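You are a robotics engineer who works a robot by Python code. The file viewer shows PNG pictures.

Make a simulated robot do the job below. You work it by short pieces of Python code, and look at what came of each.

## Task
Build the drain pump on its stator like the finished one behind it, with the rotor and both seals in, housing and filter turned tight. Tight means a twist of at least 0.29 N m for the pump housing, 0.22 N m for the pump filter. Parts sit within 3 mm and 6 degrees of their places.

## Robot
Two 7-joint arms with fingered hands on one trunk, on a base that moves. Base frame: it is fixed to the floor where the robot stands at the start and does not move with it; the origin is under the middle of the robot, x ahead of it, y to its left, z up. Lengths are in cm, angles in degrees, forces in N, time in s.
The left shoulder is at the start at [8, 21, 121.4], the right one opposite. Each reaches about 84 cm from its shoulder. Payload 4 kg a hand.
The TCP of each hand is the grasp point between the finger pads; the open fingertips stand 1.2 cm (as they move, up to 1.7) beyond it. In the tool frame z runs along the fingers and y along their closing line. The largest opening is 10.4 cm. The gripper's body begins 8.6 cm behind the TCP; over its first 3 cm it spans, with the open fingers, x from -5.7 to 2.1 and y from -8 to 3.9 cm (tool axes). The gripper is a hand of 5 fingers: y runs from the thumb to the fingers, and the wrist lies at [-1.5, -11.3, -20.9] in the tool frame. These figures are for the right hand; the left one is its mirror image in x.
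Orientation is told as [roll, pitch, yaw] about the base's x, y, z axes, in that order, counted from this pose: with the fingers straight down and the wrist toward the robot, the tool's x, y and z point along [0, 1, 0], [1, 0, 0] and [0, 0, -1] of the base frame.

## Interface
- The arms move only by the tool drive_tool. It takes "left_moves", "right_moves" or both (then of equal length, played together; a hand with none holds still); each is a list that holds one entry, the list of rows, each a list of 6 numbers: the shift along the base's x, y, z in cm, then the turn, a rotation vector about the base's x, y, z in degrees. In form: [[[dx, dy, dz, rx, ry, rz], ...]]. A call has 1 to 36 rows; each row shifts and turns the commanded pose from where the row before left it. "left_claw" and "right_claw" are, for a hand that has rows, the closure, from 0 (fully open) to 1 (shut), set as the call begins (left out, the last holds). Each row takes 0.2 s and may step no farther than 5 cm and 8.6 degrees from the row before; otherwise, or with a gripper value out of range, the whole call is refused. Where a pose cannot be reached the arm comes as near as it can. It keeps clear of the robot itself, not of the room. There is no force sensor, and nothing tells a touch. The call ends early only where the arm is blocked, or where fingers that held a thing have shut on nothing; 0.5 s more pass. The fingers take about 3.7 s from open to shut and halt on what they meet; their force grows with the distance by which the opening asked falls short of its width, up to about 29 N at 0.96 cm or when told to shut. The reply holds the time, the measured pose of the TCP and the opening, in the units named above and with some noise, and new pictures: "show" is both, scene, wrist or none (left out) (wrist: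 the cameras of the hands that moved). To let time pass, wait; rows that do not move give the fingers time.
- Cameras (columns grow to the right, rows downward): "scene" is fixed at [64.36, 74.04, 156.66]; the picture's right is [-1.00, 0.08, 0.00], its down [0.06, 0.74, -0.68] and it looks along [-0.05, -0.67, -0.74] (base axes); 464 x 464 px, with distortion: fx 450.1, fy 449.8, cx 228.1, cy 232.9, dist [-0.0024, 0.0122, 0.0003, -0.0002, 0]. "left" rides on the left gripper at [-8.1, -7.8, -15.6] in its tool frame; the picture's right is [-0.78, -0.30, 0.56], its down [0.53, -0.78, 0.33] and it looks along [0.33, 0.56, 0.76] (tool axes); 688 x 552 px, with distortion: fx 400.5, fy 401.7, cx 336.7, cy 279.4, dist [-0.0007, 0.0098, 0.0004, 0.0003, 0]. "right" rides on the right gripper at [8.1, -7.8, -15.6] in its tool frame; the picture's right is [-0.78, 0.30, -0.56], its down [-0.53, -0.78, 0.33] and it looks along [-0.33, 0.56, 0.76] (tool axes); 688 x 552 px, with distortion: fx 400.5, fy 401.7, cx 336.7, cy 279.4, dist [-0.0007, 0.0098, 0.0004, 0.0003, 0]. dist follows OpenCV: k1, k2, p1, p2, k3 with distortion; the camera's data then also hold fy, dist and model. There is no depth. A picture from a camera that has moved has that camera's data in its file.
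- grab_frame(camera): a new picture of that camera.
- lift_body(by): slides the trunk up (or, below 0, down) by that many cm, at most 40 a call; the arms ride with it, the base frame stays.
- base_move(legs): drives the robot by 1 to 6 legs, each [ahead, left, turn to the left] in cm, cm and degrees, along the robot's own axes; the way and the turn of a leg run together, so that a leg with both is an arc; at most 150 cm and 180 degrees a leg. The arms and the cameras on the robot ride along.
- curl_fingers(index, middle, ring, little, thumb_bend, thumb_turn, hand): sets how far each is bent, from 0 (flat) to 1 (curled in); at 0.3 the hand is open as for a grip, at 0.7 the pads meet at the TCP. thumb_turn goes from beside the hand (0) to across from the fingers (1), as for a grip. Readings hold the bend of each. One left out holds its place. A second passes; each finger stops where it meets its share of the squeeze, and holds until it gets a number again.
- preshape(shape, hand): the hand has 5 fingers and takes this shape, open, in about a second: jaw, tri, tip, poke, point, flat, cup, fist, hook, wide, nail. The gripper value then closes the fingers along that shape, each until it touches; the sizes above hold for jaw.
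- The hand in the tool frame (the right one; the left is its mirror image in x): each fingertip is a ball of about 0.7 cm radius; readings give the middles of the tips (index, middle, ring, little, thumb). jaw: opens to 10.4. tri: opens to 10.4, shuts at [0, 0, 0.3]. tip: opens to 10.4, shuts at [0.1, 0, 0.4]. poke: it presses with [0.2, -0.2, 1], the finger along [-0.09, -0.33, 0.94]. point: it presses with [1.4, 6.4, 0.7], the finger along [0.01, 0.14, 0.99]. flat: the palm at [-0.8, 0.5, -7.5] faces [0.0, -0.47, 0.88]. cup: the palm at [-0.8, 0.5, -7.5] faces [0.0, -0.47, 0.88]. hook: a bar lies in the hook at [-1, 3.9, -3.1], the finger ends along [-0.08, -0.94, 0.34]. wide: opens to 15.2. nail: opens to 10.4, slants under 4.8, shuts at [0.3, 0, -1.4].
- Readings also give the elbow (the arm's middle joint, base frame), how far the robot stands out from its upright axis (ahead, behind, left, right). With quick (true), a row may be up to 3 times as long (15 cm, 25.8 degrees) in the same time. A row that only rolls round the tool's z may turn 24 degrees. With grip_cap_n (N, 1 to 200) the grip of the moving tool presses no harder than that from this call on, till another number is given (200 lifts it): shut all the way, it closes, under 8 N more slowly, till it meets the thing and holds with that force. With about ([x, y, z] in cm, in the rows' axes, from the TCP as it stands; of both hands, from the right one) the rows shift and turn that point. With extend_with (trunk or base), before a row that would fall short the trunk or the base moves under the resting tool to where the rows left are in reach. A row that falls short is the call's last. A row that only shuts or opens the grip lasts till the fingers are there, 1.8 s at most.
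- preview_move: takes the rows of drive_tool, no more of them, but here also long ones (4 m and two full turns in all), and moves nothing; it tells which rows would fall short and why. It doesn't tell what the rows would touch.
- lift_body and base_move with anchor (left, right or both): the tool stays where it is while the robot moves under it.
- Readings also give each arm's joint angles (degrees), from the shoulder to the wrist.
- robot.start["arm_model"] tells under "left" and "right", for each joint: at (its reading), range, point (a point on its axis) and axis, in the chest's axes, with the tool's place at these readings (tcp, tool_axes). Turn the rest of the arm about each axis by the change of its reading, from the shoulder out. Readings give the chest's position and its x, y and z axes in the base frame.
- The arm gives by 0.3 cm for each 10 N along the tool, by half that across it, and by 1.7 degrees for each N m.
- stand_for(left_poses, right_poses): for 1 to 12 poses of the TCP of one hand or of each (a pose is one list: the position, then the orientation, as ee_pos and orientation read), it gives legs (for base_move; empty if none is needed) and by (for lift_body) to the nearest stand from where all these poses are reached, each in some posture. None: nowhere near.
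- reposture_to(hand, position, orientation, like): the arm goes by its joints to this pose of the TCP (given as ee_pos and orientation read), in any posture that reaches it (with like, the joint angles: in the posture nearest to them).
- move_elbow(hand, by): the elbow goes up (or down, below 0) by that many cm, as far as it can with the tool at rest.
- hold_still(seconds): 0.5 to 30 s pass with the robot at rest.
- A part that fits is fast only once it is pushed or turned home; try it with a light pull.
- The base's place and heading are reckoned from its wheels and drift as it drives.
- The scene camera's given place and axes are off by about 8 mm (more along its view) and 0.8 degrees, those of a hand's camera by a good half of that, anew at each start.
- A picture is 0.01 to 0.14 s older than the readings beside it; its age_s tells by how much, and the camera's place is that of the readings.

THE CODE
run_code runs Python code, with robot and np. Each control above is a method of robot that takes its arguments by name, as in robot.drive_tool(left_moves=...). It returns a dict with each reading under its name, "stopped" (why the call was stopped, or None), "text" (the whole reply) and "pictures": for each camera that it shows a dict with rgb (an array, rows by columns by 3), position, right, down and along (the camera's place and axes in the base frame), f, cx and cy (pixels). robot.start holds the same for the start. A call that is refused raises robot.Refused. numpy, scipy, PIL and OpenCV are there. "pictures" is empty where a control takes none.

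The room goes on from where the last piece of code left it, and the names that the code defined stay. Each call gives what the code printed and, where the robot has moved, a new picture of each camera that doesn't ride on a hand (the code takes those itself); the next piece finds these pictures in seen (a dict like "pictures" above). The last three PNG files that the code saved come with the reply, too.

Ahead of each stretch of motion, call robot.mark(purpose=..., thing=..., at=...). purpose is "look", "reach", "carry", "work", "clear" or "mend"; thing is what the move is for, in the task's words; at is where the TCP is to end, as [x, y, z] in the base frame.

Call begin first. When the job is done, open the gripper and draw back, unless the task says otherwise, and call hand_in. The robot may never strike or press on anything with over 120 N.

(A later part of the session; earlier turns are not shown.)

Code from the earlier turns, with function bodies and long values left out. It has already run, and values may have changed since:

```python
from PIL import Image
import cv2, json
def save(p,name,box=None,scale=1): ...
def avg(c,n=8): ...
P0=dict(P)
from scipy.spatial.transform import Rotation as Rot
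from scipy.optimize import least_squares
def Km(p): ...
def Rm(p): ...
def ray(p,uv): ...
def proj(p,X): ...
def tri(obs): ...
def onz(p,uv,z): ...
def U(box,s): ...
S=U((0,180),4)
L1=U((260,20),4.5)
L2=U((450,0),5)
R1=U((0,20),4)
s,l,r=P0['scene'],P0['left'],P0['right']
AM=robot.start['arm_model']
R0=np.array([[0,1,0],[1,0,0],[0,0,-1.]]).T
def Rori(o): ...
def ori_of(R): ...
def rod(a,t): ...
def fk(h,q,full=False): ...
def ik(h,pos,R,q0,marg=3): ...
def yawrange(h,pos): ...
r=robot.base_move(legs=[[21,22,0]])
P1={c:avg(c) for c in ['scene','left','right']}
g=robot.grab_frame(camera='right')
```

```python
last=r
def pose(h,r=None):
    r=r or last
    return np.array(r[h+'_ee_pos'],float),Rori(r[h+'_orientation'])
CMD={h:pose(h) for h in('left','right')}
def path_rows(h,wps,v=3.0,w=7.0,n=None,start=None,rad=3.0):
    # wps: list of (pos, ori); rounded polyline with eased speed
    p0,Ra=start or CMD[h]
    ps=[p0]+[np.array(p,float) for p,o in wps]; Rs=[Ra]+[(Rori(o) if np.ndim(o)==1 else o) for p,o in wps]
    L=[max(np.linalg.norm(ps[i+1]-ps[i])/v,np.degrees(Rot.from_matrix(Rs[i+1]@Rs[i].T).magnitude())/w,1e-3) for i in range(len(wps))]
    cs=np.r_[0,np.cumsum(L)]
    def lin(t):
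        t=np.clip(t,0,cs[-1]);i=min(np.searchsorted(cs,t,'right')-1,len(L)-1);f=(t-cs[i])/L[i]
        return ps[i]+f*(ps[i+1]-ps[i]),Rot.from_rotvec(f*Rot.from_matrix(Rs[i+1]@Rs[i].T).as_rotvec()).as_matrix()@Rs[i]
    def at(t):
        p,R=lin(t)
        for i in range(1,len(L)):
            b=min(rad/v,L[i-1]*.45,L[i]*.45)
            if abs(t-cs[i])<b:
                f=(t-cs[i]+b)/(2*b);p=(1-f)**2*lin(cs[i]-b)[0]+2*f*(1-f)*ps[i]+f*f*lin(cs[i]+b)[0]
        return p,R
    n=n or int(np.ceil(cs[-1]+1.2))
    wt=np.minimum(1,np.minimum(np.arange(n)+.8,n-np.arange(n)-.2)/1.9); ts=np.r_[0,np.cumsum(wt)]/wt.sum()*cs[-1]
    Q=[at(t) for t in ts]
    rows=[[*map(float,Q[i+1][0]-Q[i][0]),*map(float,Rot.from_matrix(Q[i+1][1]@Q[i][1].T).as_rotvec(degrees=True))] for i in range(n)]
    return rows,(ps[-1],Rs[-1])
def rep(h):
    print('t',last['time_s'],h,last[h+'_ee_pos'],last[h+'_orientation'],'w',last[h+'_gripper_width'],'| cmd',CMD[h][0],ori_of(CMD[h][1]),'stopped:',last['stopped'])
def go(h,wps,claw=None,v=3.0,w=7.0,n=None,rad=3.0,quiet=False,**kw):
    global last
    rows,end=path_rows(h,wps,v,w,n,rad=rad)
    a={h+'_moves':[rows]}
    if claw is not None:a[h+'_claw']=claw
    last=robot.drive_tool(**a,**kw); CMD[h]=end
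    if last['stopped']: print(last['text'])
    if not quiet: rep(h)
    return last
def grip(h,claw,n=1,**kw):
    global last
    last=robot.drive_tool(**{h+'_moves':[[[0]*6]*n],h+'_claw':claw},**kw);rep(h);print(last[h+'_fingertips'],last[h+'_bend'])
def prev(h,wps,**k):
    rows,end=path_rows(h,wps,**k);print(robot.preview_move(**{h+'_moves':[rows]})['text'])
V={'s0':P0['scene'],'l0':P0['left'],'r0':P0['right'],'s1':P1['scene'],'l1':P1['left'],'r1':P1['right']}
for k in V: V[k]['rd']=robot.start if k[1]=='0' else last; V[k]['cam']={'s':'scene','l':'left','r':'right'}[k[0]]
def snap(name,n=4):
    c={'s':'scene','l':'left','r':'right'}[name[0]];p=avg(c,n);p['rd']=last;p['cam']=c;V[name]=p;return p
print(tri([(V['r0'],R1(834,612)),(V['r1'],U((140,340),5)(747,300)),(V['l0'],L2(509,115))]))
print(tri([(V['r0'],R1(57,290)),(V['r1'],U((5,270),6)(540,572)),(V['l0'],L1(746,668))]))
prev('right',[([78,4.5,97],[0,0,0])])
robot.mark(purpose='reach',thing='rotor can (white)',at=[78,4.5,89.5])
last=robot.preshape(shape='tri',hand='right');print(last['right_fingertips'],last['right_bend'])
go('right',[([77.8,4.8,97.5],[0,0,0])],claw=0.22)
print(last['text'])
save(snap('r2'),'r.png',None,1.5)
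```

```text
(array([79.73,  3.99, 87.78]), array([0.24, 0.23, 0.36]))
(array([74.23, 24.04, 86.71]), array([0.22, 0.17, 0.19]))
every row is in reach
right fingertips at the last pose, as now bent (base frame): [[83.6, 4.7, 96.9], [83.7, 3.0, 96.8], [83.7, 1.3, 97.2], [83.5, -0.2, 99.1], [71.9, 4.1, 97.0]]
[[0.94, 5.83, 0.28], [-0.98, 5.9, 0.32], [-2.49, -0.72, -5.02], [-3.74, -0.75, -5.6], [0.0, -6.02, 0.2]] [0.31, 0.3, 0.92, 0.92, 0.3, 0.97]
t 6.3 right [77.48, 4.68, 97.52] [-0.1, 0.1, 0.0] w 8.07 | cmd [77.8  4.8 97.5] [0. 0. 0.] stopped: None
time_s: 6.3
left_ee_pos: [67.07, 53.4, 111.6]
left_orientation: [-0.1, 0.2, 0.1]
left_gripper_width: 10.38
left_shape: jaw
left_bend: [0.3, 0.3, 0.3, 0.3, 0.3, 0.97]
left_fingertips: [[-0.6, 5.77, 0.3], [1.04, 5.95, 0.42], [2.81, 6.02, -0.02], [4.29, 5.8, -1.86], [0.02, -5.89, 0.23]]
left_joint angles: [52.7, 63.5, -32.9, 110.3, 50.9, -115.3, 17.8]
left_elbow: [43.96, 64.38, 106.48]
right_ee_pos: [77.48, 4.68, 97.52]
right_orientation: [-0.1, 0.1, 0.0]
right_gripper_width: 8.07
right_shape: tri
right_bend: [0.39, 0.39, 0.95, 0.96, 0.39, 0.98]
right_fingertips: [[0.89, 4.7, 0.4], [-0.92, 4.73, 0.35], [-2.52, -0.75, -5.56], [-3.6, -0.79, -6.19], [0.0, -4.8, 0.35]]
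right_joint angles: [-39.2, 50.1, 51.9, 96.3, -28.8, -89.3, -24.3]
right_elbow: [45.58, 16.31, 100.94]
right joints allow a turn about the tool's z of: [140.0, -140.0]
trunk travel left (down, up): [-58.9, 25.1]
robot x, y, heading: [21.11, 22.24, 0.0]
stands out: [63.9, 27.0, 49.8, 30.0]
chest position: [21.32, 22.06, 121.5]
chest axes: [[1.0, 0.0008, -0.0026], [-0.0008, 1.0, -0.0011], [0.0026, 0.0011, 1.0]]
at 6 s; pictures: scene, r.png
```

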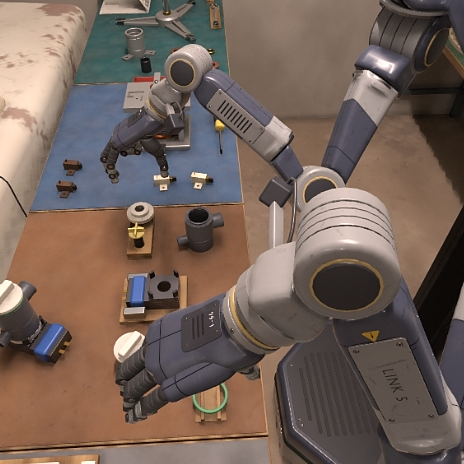

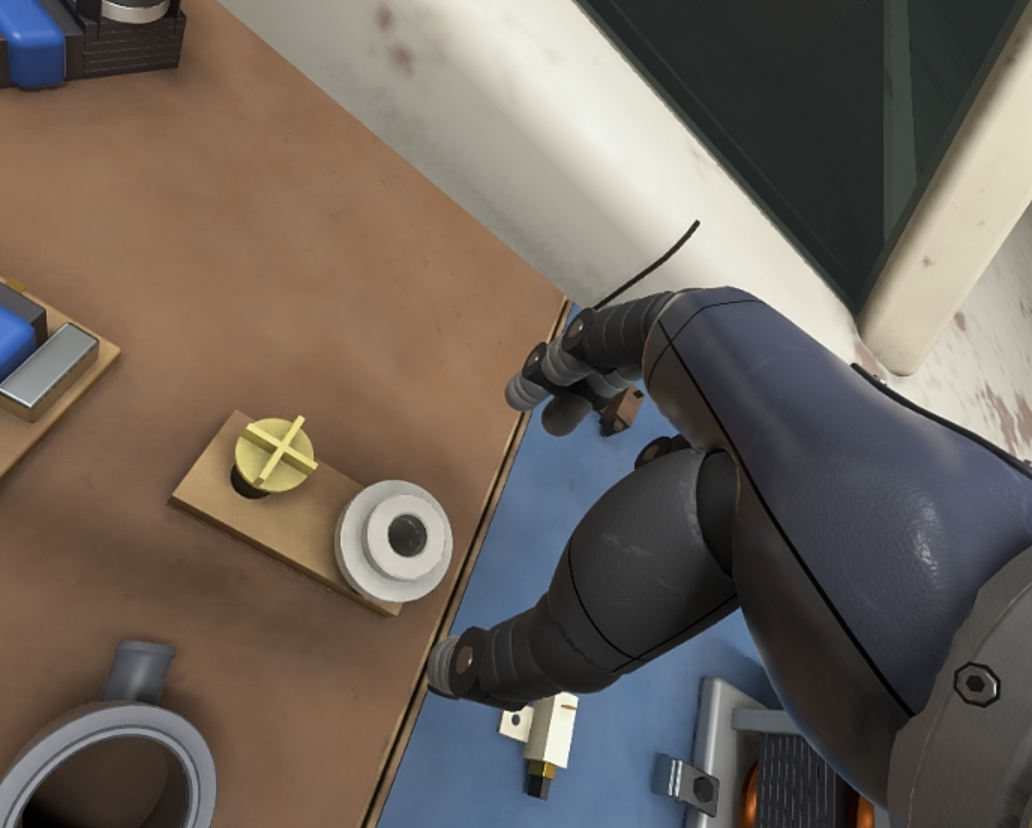

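```python
from PIL import ImageDraw
def circ(c,rad,n=72,R=None):
    a=np.linspace(0,2*np.pi,n,endpoint=False);d=np.c_[np.cos(a),np.sin(a),0*a]*rad
    return np.array(c)+(d if R is None else d@R.T)
def sph(p,c,rad,n=48):
    d=np.array(c)-p['position'];D=np.linalg.norm(d);d/=D;u=np.cross(d,[0,0,1.]);u/=np.linalg.norm(u);w=np.cross(d,u)
    return circ(np.array(c)-d*rad*rad/D,rad*np.sqrt(1-rad*rad/D/D),n,np.c_[u,w,d])
def tips(h,rd=None):
    rd=rd or last;t,R=pose(h,rd);return t+np.array(rd[h+'_fingertips'])@R.T
def over(p,name,box,scale,curves=(),gain=1,gamma=1,ret=False):
    a=np.clip((p['rgb']/255.)**gamma*gain*255,0,255).astype(np.uint8)
    im=Image.fromarray(a).crop(box);im=im.resize((int(im.width*scale),int(im.height*scale)),Image.BICUBIC);d=ImageDraw.Draw(im)
    cols=['red','cyan','lime','magenta','yellow','orange','blue']
    for i,X in enumerate(curves):
        X=np.atleast_2d(X);uv=proj(p,X) if X.shape[1]==3 else X
        for x,y in (uv+.5-box[:2])*scale-.5: d.ellipse([x-1,y-1,x+1,y+1],fill=cols[i%7])
    if ret: return im
    im.save(name)
p=V['r2'];over(p,'a.png',(260,200,420,500),3.5,[sph(p,c,.7) for c in tips('right',p['rd'])])
over(p,'b.png',(100,260,320,420),5)
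p=snap('s2');over(p,'c.png',(90,130,190,230),9,[sph(p,c,.7,16) for c in tips('right',p['rd'])])
```

```text
at 6 s; pictures: a.png, b.png, c.png
```

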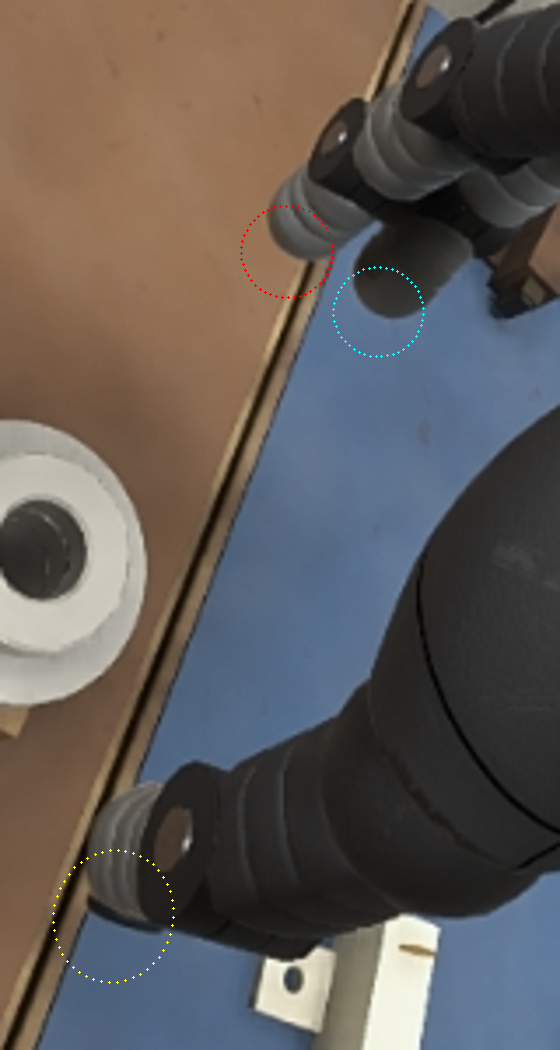

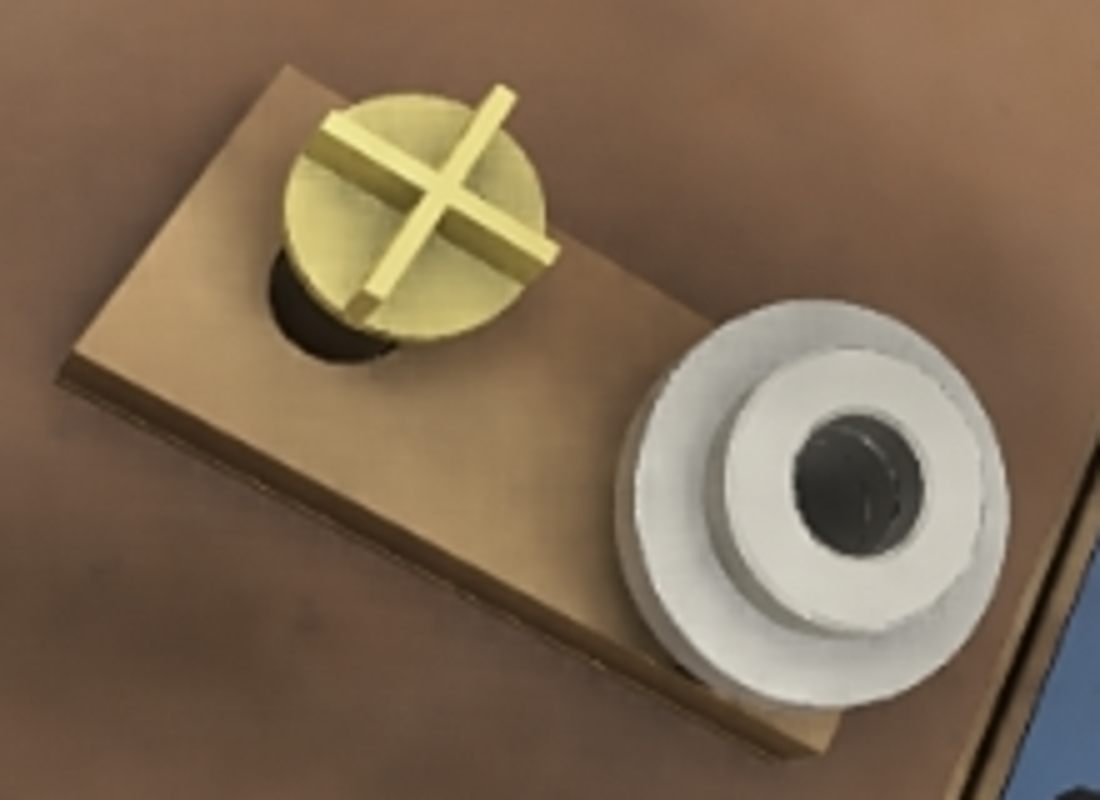

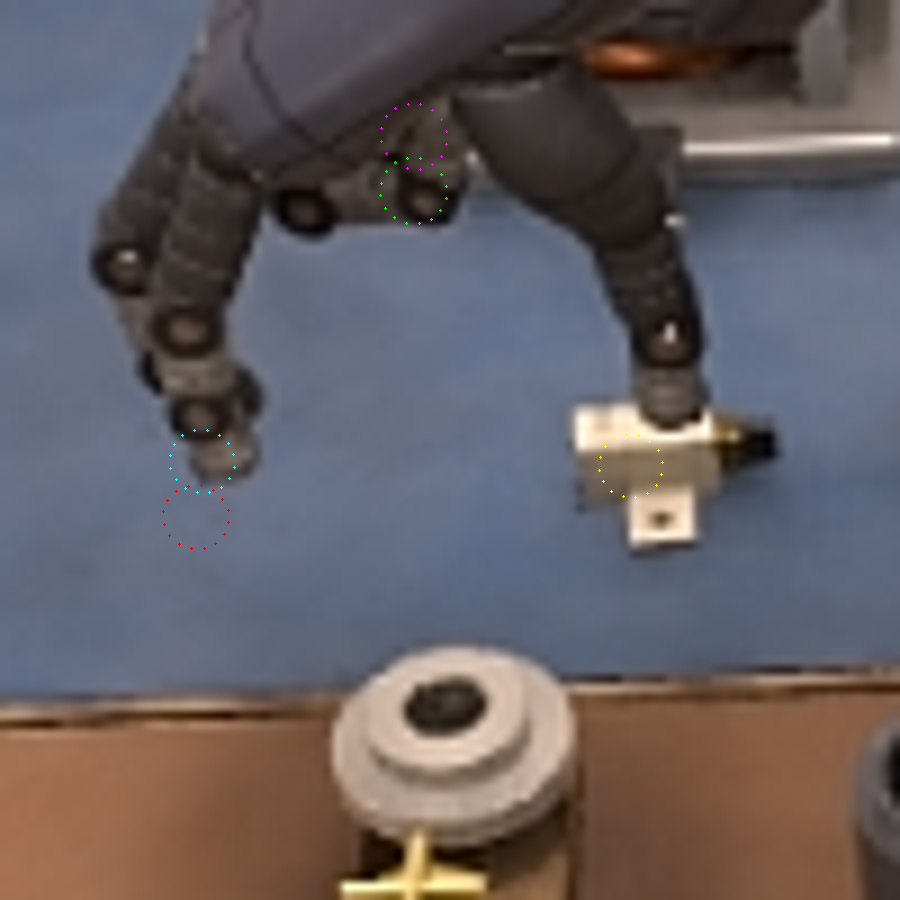

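```python
p=V['l0'];over(p,'a.png',(240,200,440,530),3,[sph(p,c,.7) for c in tips('left',p['rd'])])
p=V['l1'];over(p,'b.png',(488,130,688,430),3.5)
over(p,'c.png',(370,0,600,170),4.5)
```

```text
at 6 s; pictures: a.png, b.png, c.png
```

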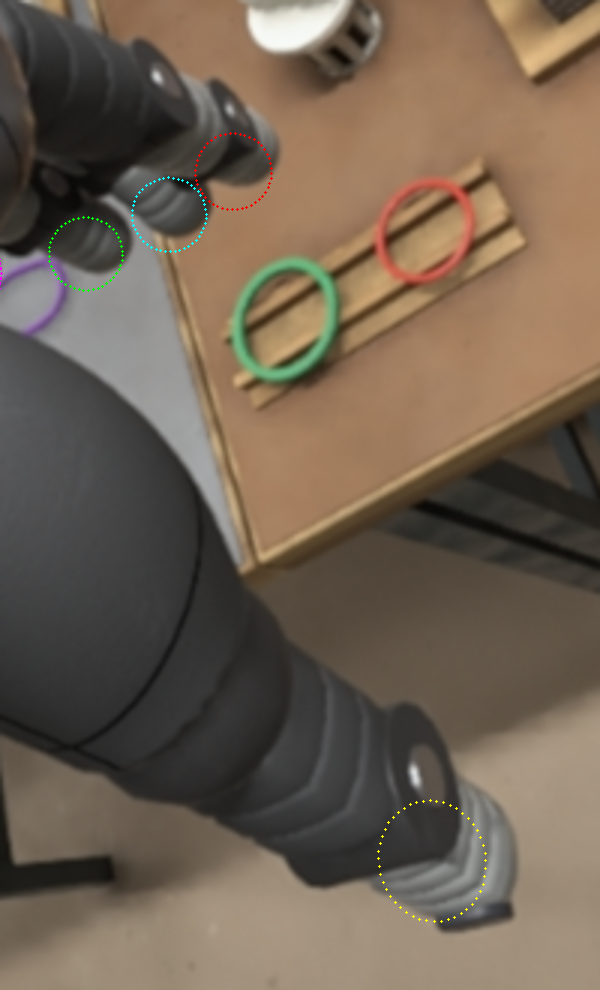

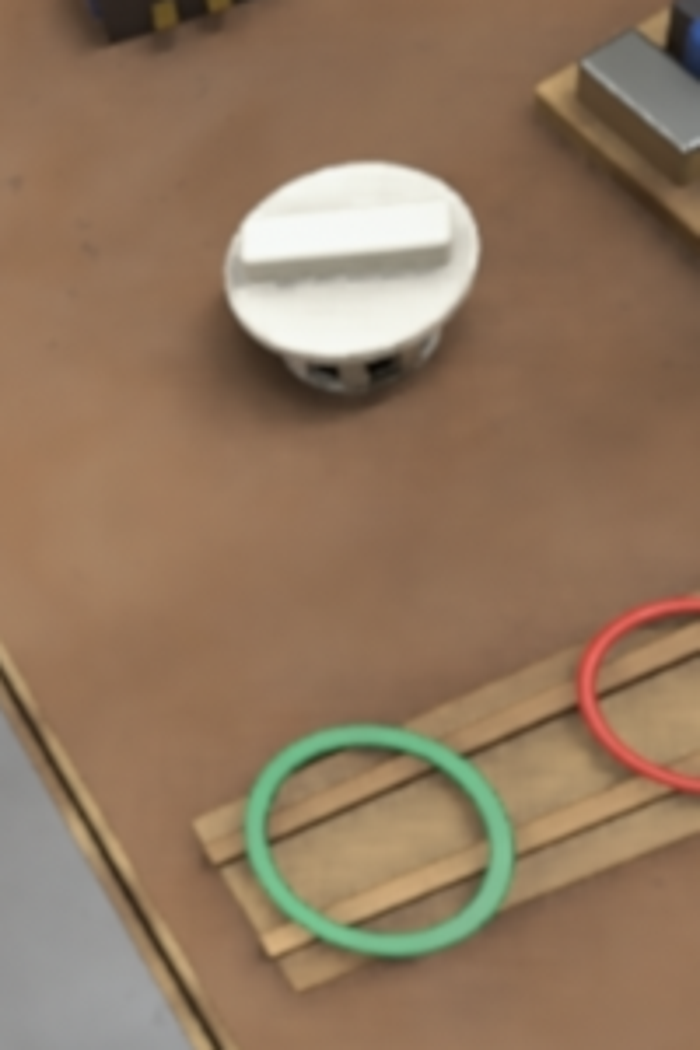

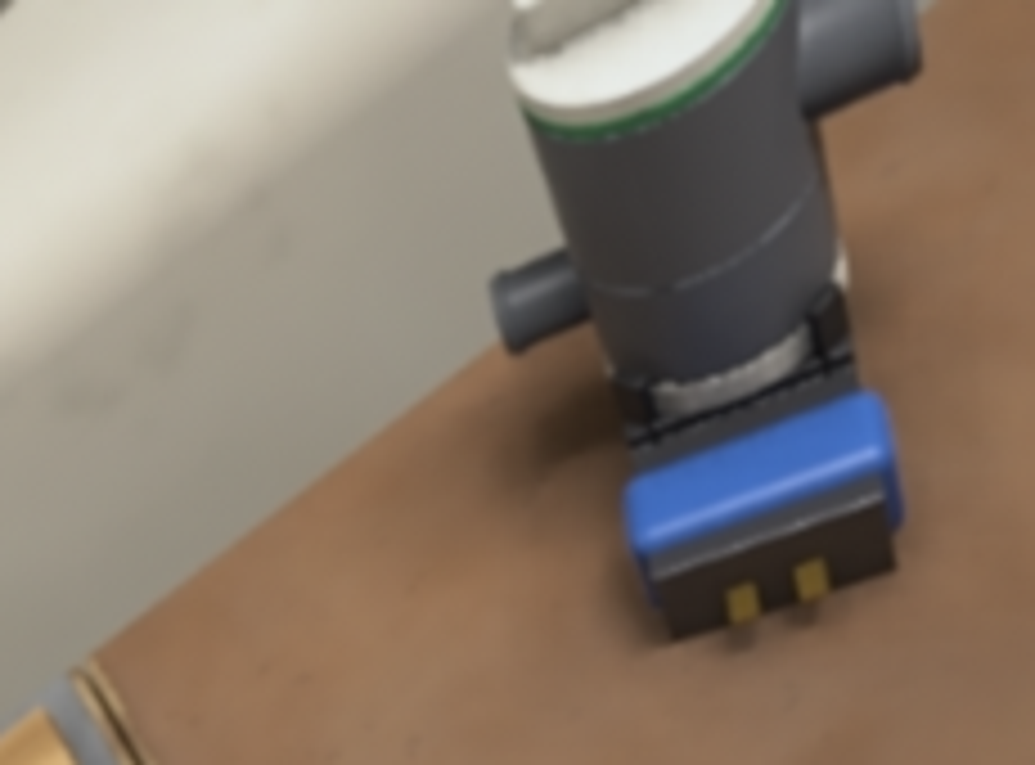

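```python
over(V['r0'],'a.png',(120,100,380,380),4)
over(V['r1'],'b.png',(310,260,480,530),4)
over(V['s0'],'c.png',(15,140,255,230),5)
```

```text
at 6 s; pictures: a.png, b.png, c.png
```

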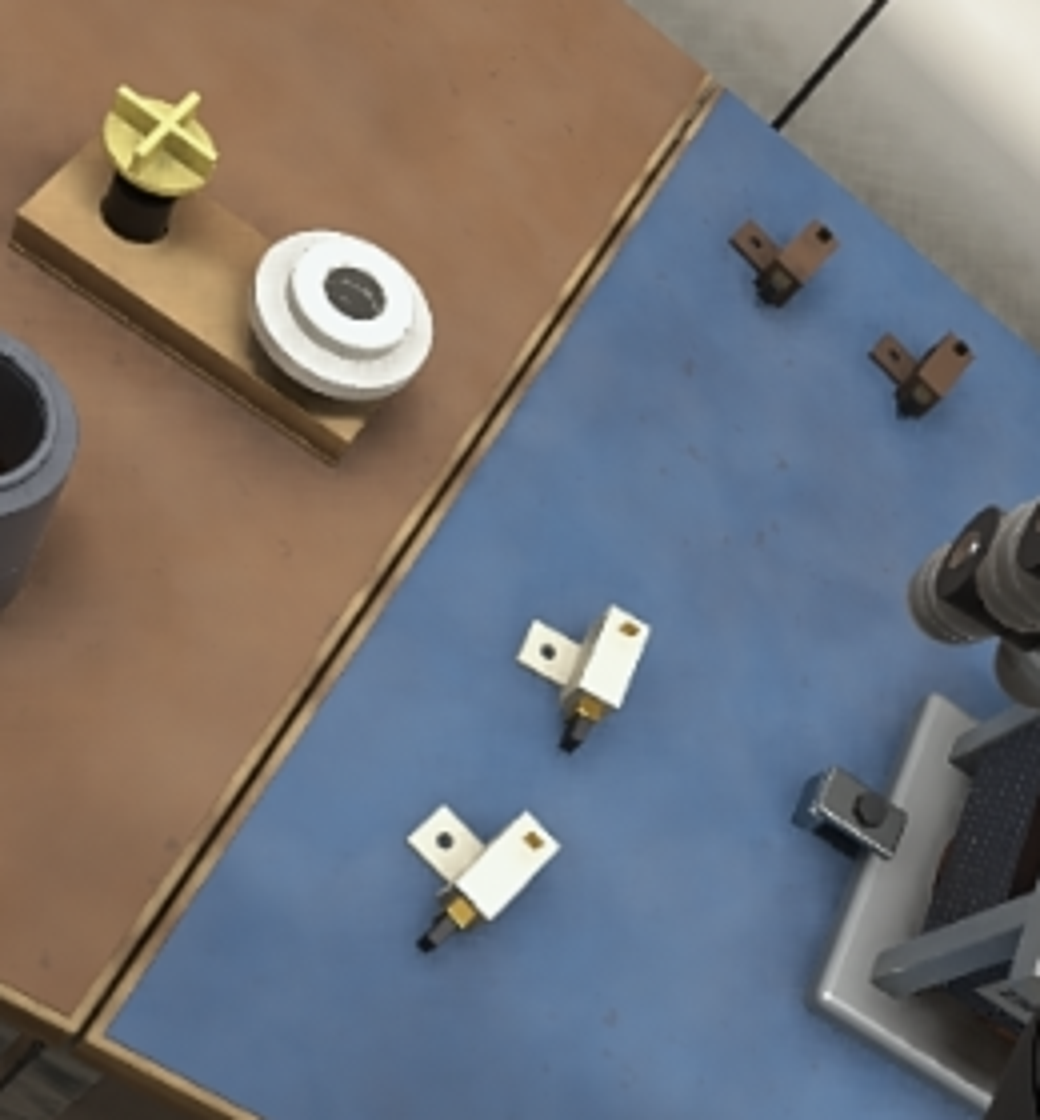

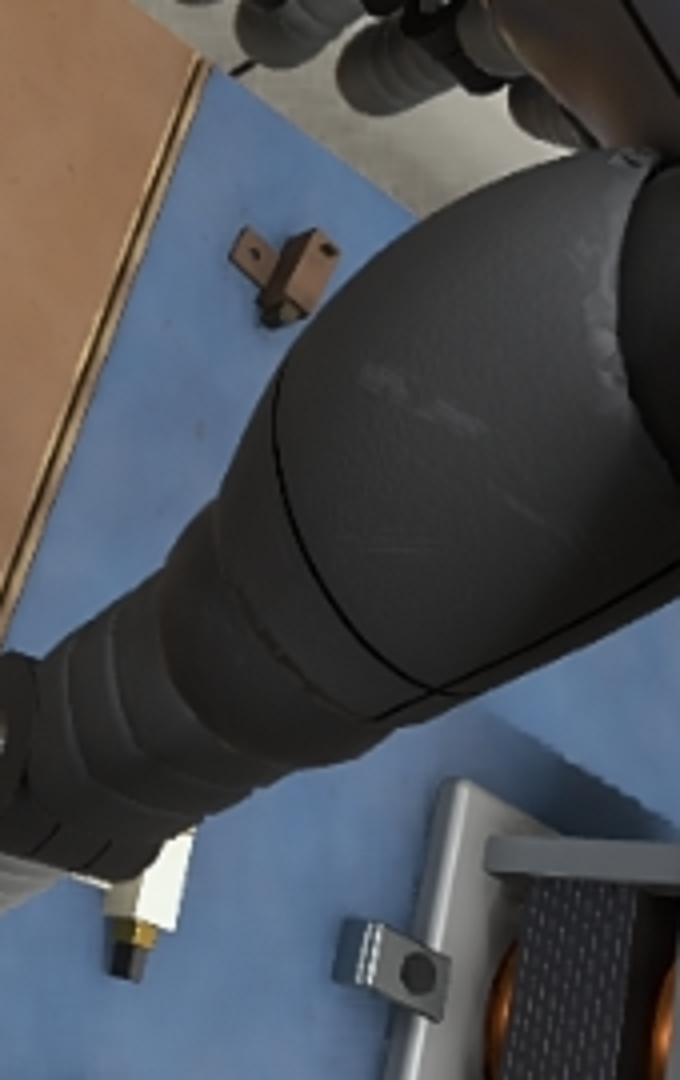

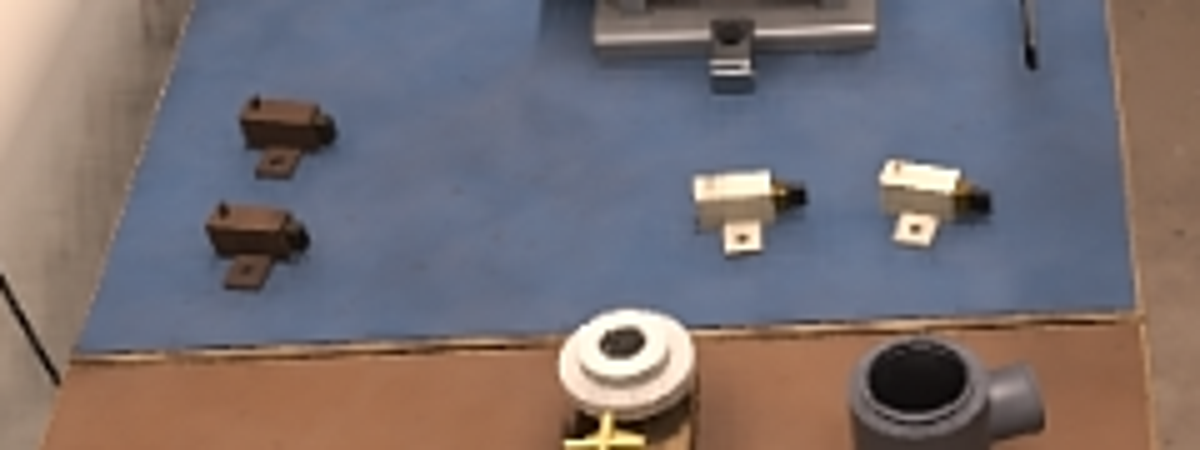

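```python
S2=U((110,190),7);S3=U((15,140),5);S4=U((0,260),8)
A0=U((120,100),4);Ra=U((85,80),7);Rb=U((5,270),6);Rc=U((140,340),5);Rd=U((310,260),4)
Q=U((100,260),5);Qa=U((260,200),3.5);F=U((0,0),1.5)
La=U((240,200),3);Lb=U((488,130),3.5);Lc=U((370,0),4.5);Ld=U((300,240),8);Sf=U((90,130),9)
OBS={
'bore':{'s0':S2(379,674),'l0':L1(746,668),'r0':R1(57,290),'r1':Rb(540,572)},
'rotor':{'s0':S2(182,270),'l0':L2(212,290),'r0':R1(644,446),'r1':Rc(520,152),'r2':Q(441,188)},
'can':{'s0':S2(206,128),'l0':L2(509,115),'r0':R1(834,612),'r1':Rc(747,300),'r2':Q(858,485)},
'hous':{'s0':S2(619,177),'l0':L2(591,498),'r0':R1(436,725),'r1':Rc(311,798)},
'filter':{'s0':S(519,655),'l0':L1(334,780),'l1':Lb(346,232)},
'red':{'s0':S(836,685),'l0':Ld(655,295)},
'green':{'s0':S(841,861),'l0':Ld(280,531),'l1':Lb(378,839)},
'b1':{'s0':S(749,384),'l0':L1(1012,719),'r0':R1(143,576),'r1':Rb(652,949)},
'b2':{'s0':S(746,556),'l0':L1(708,922),'r1':Rb(51,683)},
'b3':{'r0':R1(421,345),'r1':Rb(1038,343),'r2':F(120,349)},
'b4':{'s0':S(477,568),'r1':Rb(561,73),'l1':Lb(535,90)},
'w1':{'s0':S2(292,441),'l0':L2(225,558),'r0':R1(497,532),'r1':Rc(301,231),'r2':Q(75,348)},
'w2':{'s0':S2(119,446),'l0':L2(131,455),'r1':Rc(404,45),'r2':Q(288,64)},
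'w3':{'l0':L2(699,207),'r0':A0(348,443),'r1':Rc(724,450),'r2':Q(825,753)},
'h1':{'s0':S3(741,238),'r0':A0(547,652),'r2':Qa(293,977)},
'h2':{'s0':S3(914,229),'r0':A0(444,840),'r1':F(470,818)},
'h3':{'s0':S3(247,271),'r0':A0(756,243),'r1':Rd(255,254)},
'h4':{'s0':S3(277,162),'r0':A0(894,355)},
'bolt':{'s0':S3(731,34),'r0':A0(872,807),'r1':Rd(419,972),'r2':F(704,790)},
'mat1':{'s0':S3(1135,310),'r0':A0(105,1035)},
'mat2':{'s0':S3(78,349),'r0':A0(724,88),'r1':Rd(214,68)},
't1':{'s0':S4(536,670),'l1':Lc(811,580),'r1':Ra(197,879),'l0':L1(376,571)},
't2':{'s0':S4(494,733),'l1':Lc(742,604),'r1':Ra(137,803),'l0':L1(340,586)},
}
TIPS=[('r2','right',0,Qa(311,214),1.5),('r2','right',1,Qa(397,275),1.5),('r2','right',4,Qa(152,852),4),
('r1','right',0,Rd(285,20),2),('r1','right',1,Rd(383,67),2),
('l0','left',0,La(240,146),2),('l0','left',1,La(170,198),2),('l0','left',2,La(94,235),2),('l0','left',4,La(462,852),4),
('s2','right',0,Sf(224,451),.7),('s2','right',4,Sf(672,395),.9)]
def vec2(x): return Rot.from_rotvec(np.radians(x)).as_matrix()
CAL={'scene':np.zeros(6),'left':np.zeros(6),'right':np.zeros(6),'base':np.zeros(3)};PV={}
def cam(k,cal=None,pv=None):
    cal=cal or CAL;pv=PV if pv is None else pv
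    p=V[k] if isinstance(k,str) else k;q=dict(p);c=cal[p['cam']]
    if 'R' not in p: p['R']=Rm(p)
    R=p['R'];t=p['position']+R@c[:3];R=R@vec2(c[3:])
    if isinstance(k,str):
        if k in pv: t=t+pv[k][:3];R=vec2(pv[k][3:])@R
        if k in('l0','r0'):
            B=vec2([0,0,cal['base'][2]]);t=B@t+[*cal['base'][:2],0];R=B@R
    q.update(position=t,right=R[:,0],down=R[:,1],along=R[:,2],R=R);return q
def BA(tipw=1,verbose=True):
    global CAL,PV,PT
    names=list(OBS);vs=sorted({k for o in OBS.values() for k in o if k[0]!='s'})
    X0=np.array([tri([(cam(k),uv) for k,uv in OBS[n].items()])[0] for n in names])
    def un(x):
        cal={'scene':x[:6],'left':x[6:12],'right':x[12:18],'base':x[18:21]};pv={k:x[21+6*i:27+6*i] for i,k in enumerate(vs)}
        return cal,pv,x[21+6*len(vs):].reshape(-1,3)
    allv=sorted({k for o in OBS.values() for k in o}|{t[0] for t in TIPS})
    idx={k:[i for i,n in enumerate(names) if k in OBS[n]] for k in allv};uvs={k:np.array([OBS[names[i]][k] for i in idx[k]]) for k in allv}
    TP=[tips(h,V[k]['rd'])[i] for k,h,i,uv,sg in TIPS]
    def f(x,show=False):
        cal,pv,X=un(x);res=[]
        for k in allv:
            if idx[k]:
                e=proj(cam(k,cal,pv),X[idx[k]])-uvs[k];res.append(e.ravel()/.4)
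                if show:print(k,'rms %.2f'%np.sqrt((e**2).mean()),[(names[i],ee.round(1)) for i,ee in zip(idx[k],e) if abs(ee).max()>.9])
        C={k:cam(k,cal,{}) for k in {t[0] for t in TIPS}}
        for (k,h,i,uv,sg),T in zip(TIPS,TP):
            e=proj(C[k],T)[0]-uv;res.append(e/sg*tipw)
            if show:print('tip',k,i,e)
        res+=[cal['scene']/[1,1,1.5,.8,.8,.8],cal['left']/[.4,.4,.5,.4,.4,.4],cal['right']/[.4,.4,.5,.4,.4,.4],cal['base']/.7]+[pv[k]/[.04,.04,.04,.06,.06,.06] for k in vs]
        return np.concatenate(res)
    x0=np.r_[CAL['scene'],CAL['left'],CAL['right'],CAL['base'],np.zeros(6*len(vs)),X0.ravel()]
    so=least_squares(f,x0,loss='soft_l1',f_scale=2,max_nfev=30);CAL,PV,X=un(so.x);PT=dict(zip(names,X))
    if verbose:
        f(so.x,True);print(CAL)
        for n in names:print(n,PT[n])
BA()
```

```text
l0 rms 0.22 []
l1 rms 0.11 []
r0 rms 0.24 []
r1 rms 0.22 []
r2 rms 0.17 []
s0 rms 0.29 []
tip r2 0 [1.45 2.86]
tip r2 1 [2.03 2.3 ]
tip r2 4 [1.16 0.72]
tip r1 0 [-21.59 -16.84]
tip r1 1 [-24.94 -12.78]
tip l0 0 [0.48 0.94]
tip l0 1 [ 1.82 -1.36]
tip l0 2 [-1.32 -0.19]
tip l0 4 [-2.88 -0.26]
tip s2 0 [ 0.65 -0.39]
tip s2 4 [-0.21  0.13]
{'scene': array([-0.42,  0.11,  1.24, -0.81, -0.4 , -0.12]), 'left': array([-0.25,  0.59,  0.48, -0.1 ,  0.05,  0.17]), 'right': array([-0.4 ,  0.4 , -0.63, -0.14, -0.16, -0.06]), 'base': array([ 0.17, -0.1 , -0.06])}
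bore [73.4  24.36 86.87]
rotor [79.11 11.34 88.99]
can [78.98  4.39 87.69]
hous [66.43 10.11 90.49]
filter [78.69 36.26 88.06]
red [65.71 36.41 83.66]
green [65.83 44.19 83.75]
b1 [69.44 19.51 83.17]
b2 [69.61 29.29 83.15]
b3 [81.66 19.32 83.18]
b4 [81.89 29.11 83.11]
w1 [76.7  13.82 84.02]
w2 [81.62 13.72 84.02]
w3 [76.49  1.93 84.06]
h1 [74.87 -7.62 82.36]
h2 [66.43 -7.56 82.77]
h3 [98.16 -7.12 82.45]
h4 [ 98.03 -15.03  82.45]
bolt [ 75.52 -20.76  84.56]
mat1 [56.36 -1.79 81.92]
mat2 [105.    -2.56  82.3 ]
t1 [90.66 33.03 83.53]
t2 [91.32 34.49 83.49]
at 6 s; pictures: none, as the robot has not moved
```

```python
TIPS[3]=('r1','right',1,Rd(285,20),2);TIPS[4]=('r1','right',2,Rd(383,67),2)
BA()
from scipy.ndimage import map_coordinates,gaussian_filter,gaussian_filter1d
def edges(p,X,win=2.5,thr=4):
    uv=proj(p,X);t=np.gradient(uv,axis=0);nrm=np.c_[t[:,1],-t[:,0]];nrm/=np.linalg.norm(nrm,axis=1)[:,None]
    ss=np.arange(-win-1,win+1.01,.1);im=p['rgb'].astype(float);out=[];keep=[]
    G=uv[:,None,:]+ss[None,:,None]*nrm[:,None,:]
    v=np.stack([map_coordinates(im[...,c],[G[...,1],G[...,0]],order=1,mode='nearest') for c in range(3)],-1)
    g=np.linalg.norm(gaussian_filter1d(v,6,axis=1,order=1),axis=2)*10/1.73
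    for i in range(len(uv)):
        if not(3<uv[i,0]<im.shape[1]-4 and 3<uv[i,1]<im.shape[0]-4):continue
        j=10+np.argmax(g[i,10:-10])
        if g[i,j]>thr and 10<j<len(ss)-11: out.append(G[i,j])
    return np.array(out).reshape(-1,2)
def arc(c,rad,a0=0,a1=360,step=5,R=None):
    a=np.radians(np.arange(a0,a1,step));d=np.c_[np.cos(a),np.sin(a),0*a]*rad
    return np.array(c)+(d if R is None else d@R.T)
def rays(p,uv):
    x=cv2.undistortPoints(np.array(uv,float)[:,None,:],Km(p),np.array(p['dist'],float))[:,0];d=np.c_[x,np.ones(len(x))]@Rm(p).T
    return d/np.linalg.norm(d,axis=1)[:,None]
def fitc(views,c,rad,fixz=False,fixr=False,win=2.5,arcs={},thr=4,pr=None):
    x=np.r_[c,rad].astype(float);free=[0,1]+([] if fixz else[2])+([] if fixr else[3])
    for it in range(3):
        E=[]
        for k in views:
            p=cam(k);e=np.concatenate([edges(p,arc(x[:3],x[3],*a),win if it==0 else min(win,1.5),thr) for a in arcs.get(k,[(0,360)])])
            if len(e):E.append((p,rays(p,e)))
        def f(y):
            z=x.copy();z[free]=y;o=[]
            for p,d in E:
                t=(z[2]-p['position'][2])/d[:,2];Xp=p['position']+d*t[:,None];o.append((np.linalg.norm(Xp[:,:2]-z[:2],axis=1)-z[3])/t*p['f'])
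            return np.concatenate(o)
        so=least_squares(f,x[free],loss='cauchy',f_scale=.4);x[free]=so.x
    if pr:print(pr,views,x.round(3).tolist(),'n',len(so.fun),'med px %.2f'%np.median(abs(so.fun)))
    return x
cx,cy,cz=PT['can']
hole=fitc(['r0','r1','r2','l0','s0'],PT['can'],.87,pr='can hole')
boss=fitc(['r0','r1','r2','l0'],PT['can'],1.76,pr='boss')
fl=fitc(['r0','r1','r2','l0'],[cx,cy,cz-.8],2.6,pr='flange')
bore=fitc(['r0','r1','l0','s0'],PT['bore'],1.25,pr='bore')
hh=fitc(['r0','r1','r2','l0','s0'],PT['hous'],1.9,pr='housing hole')
disc=fitc(['r0','r1','r2','l0'],PT['rotor']-[0,0,.9],1.55,pr='rotor disc')
over(cam('r2'),'a.png',(100,260,320,420),5,[circ(c[:3],c[3]) for c in(hole,boss,fl,disc)]+[circ(fl[:3]-[0,0,.6],fl[3])])
over(cam('l0'),'b.png',(450,0,650,190),5,[circ(c[:3],c[3],36) for c in(hole,boss,fl,disc,hh)]+[circ(fl[:3]-[0,0,.6],fl[3])])
```

```text
l0 rms 0.22 []
l1 rms 0.11 []
r0 rms 0.24 []
r1 rms 0.22 []
r2 rms 0.17 []
s0 rms 0.28 []
tip r2 0 [0.09 1.03]
tip r2 1 [0.83 0.5 ]
tip r2 4 [-0.27 -0.73]
tip r1 1 [-1.64 -2.85]
tip r1 2 [-1.32  0.35]
tip l0 0 [0.15 1.01]
tip l0 1 [ 1.5  -1.23]
tip l0 2 [-1.64  0.02]
tip l0 4 [-2.65 -0.26]
tip s2 0 [ 0.55 -0.23]
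tip s2 4 [-0.31  0.2 ]
{'scene': array([-0.54,  0.07,  1.22, -0.84, -0.32, -0.01]), 'left': array([-0.25,  0.54,  0.52, -0.02,  0.1 ,  0.27]), 'right': array([-0.34,  0.48, -0.56, -0.18, -0.13,  0.08]), 'base': array([ 0.1 , -0.06, -0.07])}
bore [73.44 24.28 86.78]
rotor [79.13 11.22 88.9 ]
can [78.98  4.26 87.6 ]
hous [66.43 10.01 90.4 ]
filter [78.76 36.19 87.98]
red [65.77 36.36 83.57]
green [65.9  44.16 83.67]
b1 [69.47 19.43 83.07]
b2 [69.67 29.22 83.06]
b3 [81.7  19.21 83.1 ]
b4 [81.96 29.01 83.01]
w1 [76.72 13.71 83.93]
w2 [81.65 13.6  83.92]
w3 [76.48  1.8  83.96]
h1 [74.84 -7.76 82.25]
h2 [66.39 -7.67 82.64]
h3 [98.17 -7.31 82.34]
h4 [ 98.02 -15.24  82.33]
bolt [ 75.46 -20.91  84.44]
mat1 [56.31 -1.87 81.8 ]
mat2 [105.03  -2.76  82.2 ]
t1 [90.75 32.92 83.43]
t2 [91.42 34.38 83.39]
can hole ['r0', 'r1', 'r2', 'l0', 's0'] [78.987, 4.243, 87.592, 0.989] n 360 med px 0.18
boss ['r0', 'r1', 'r2', 'l0'] [78.972, 4.257, 87.564, 1.951] n 251 med px 0.21
flange ['r0', 'r1', 'r2', 'l0'] [78.994, 4.238, 86.655, 2.889] n 287 med px 0.13
bore ['r0', 'r1', 'l0', 's0'] [73.444, 24.279, 86.776, 1.235] n 267 med px 0.19
housing hole ['r0', 'r1', 'r2', 'l0', 's0'] [66.456, 9.972, 90.388, 2.07] n 314 med px 0.22
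rotor disc ['r0', 'r1', 'r2', 'l0'] [79.121, 11.203, 87.892, 1.604] n 271 med px 0.20
at 6 s; pictures: a.png, b.png
```

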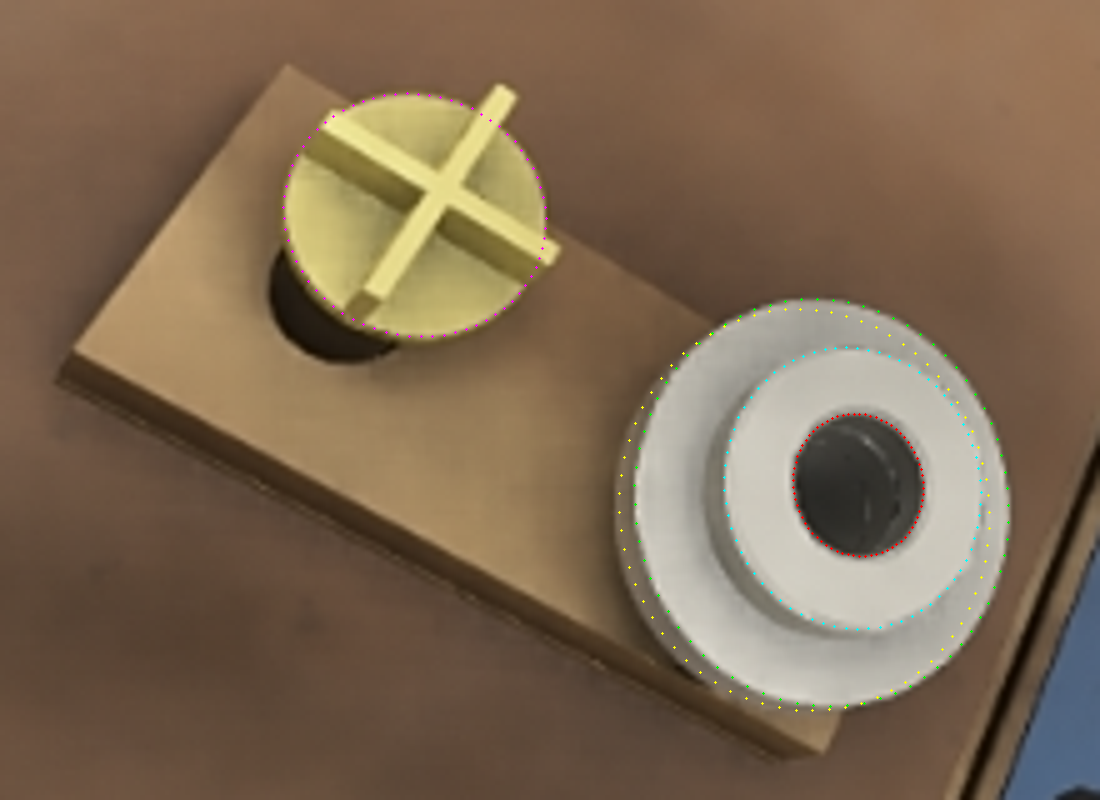

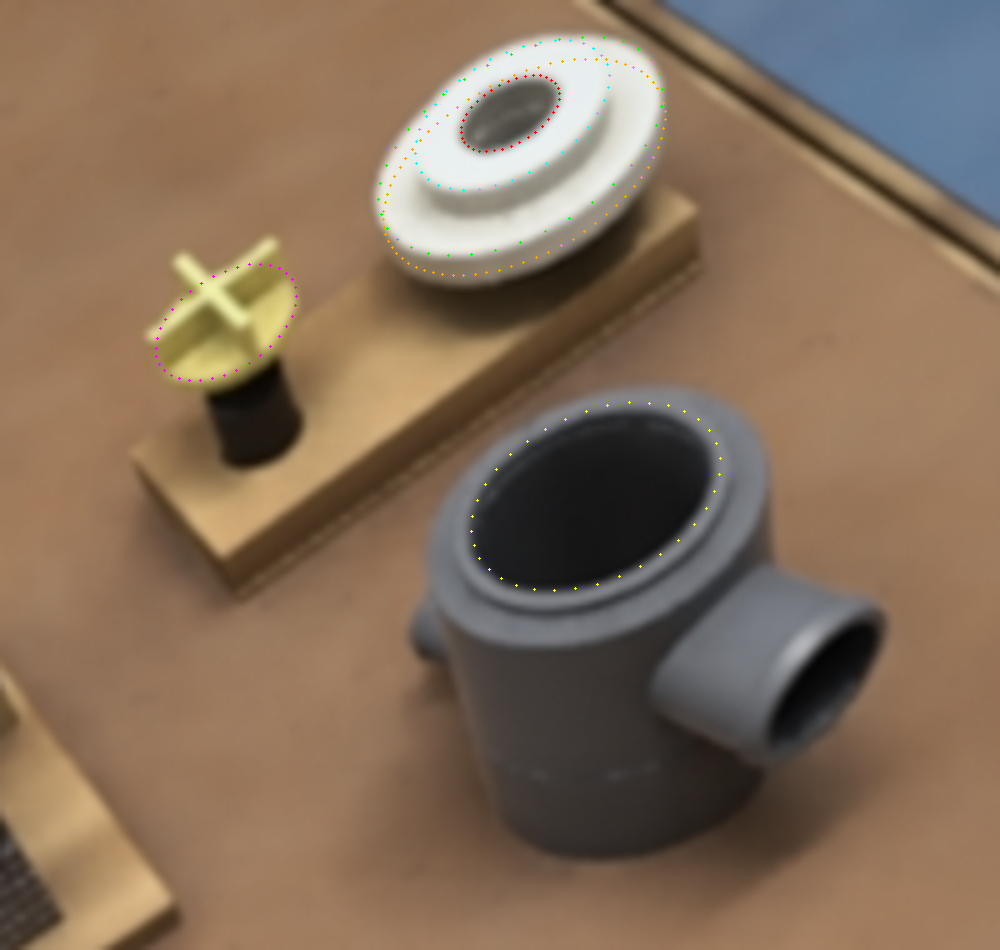

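```python
CMD['right']=(np.array(last['right_ee_pos'],float),Rori([-.05,.05,0]))
robot.mark(purpose='reach',thing='rotor can (white)',at=[78.9,4.25,87.75])
go('right',[([78.9,4.25,93],[0,0,0]),([78.9,4.25,89.4],[0,0,0])],claw=0.53,v=1.6)
print(last['right_fingertips'])
snap('r3');snap('s3')
p=cam('r3');over(p,'a.png',(230,240,430,470),4.5,[circ(c[:3],c[3]) for c in(hole,boss,fl,disc)]+[sph(p,c,.7) for c in tips('right')[[0,1,4]]])
p=cam('s3');over(p,'b.png',(105,170,185,250),10,[circ(c[:3],c[3],24) for c in(hole,boss,fl,disc)]+[sph(p,c,.7,16) for c in tips('right')[[0,1,4]]])
save(V['r3'],'c.png',None,1.5)
```

```text
t 8.1 right [79.08, 4.05, 89.64] [-0.1, 0.1, 0.0] w 4.85 | cmd [78.9   4.25 89.4 ] [0. 0. 0.] stopped: None
[[0.9, 3.03, 0.45], [-0.88, 3.17, 0.44], [-2.54, -0.72, -5.69], [-3.6, -0.79, -6.19], [-0.02, -3.34, 0.36]]
at 8 s; pictures: scene, a.png, b.png, c.png
```

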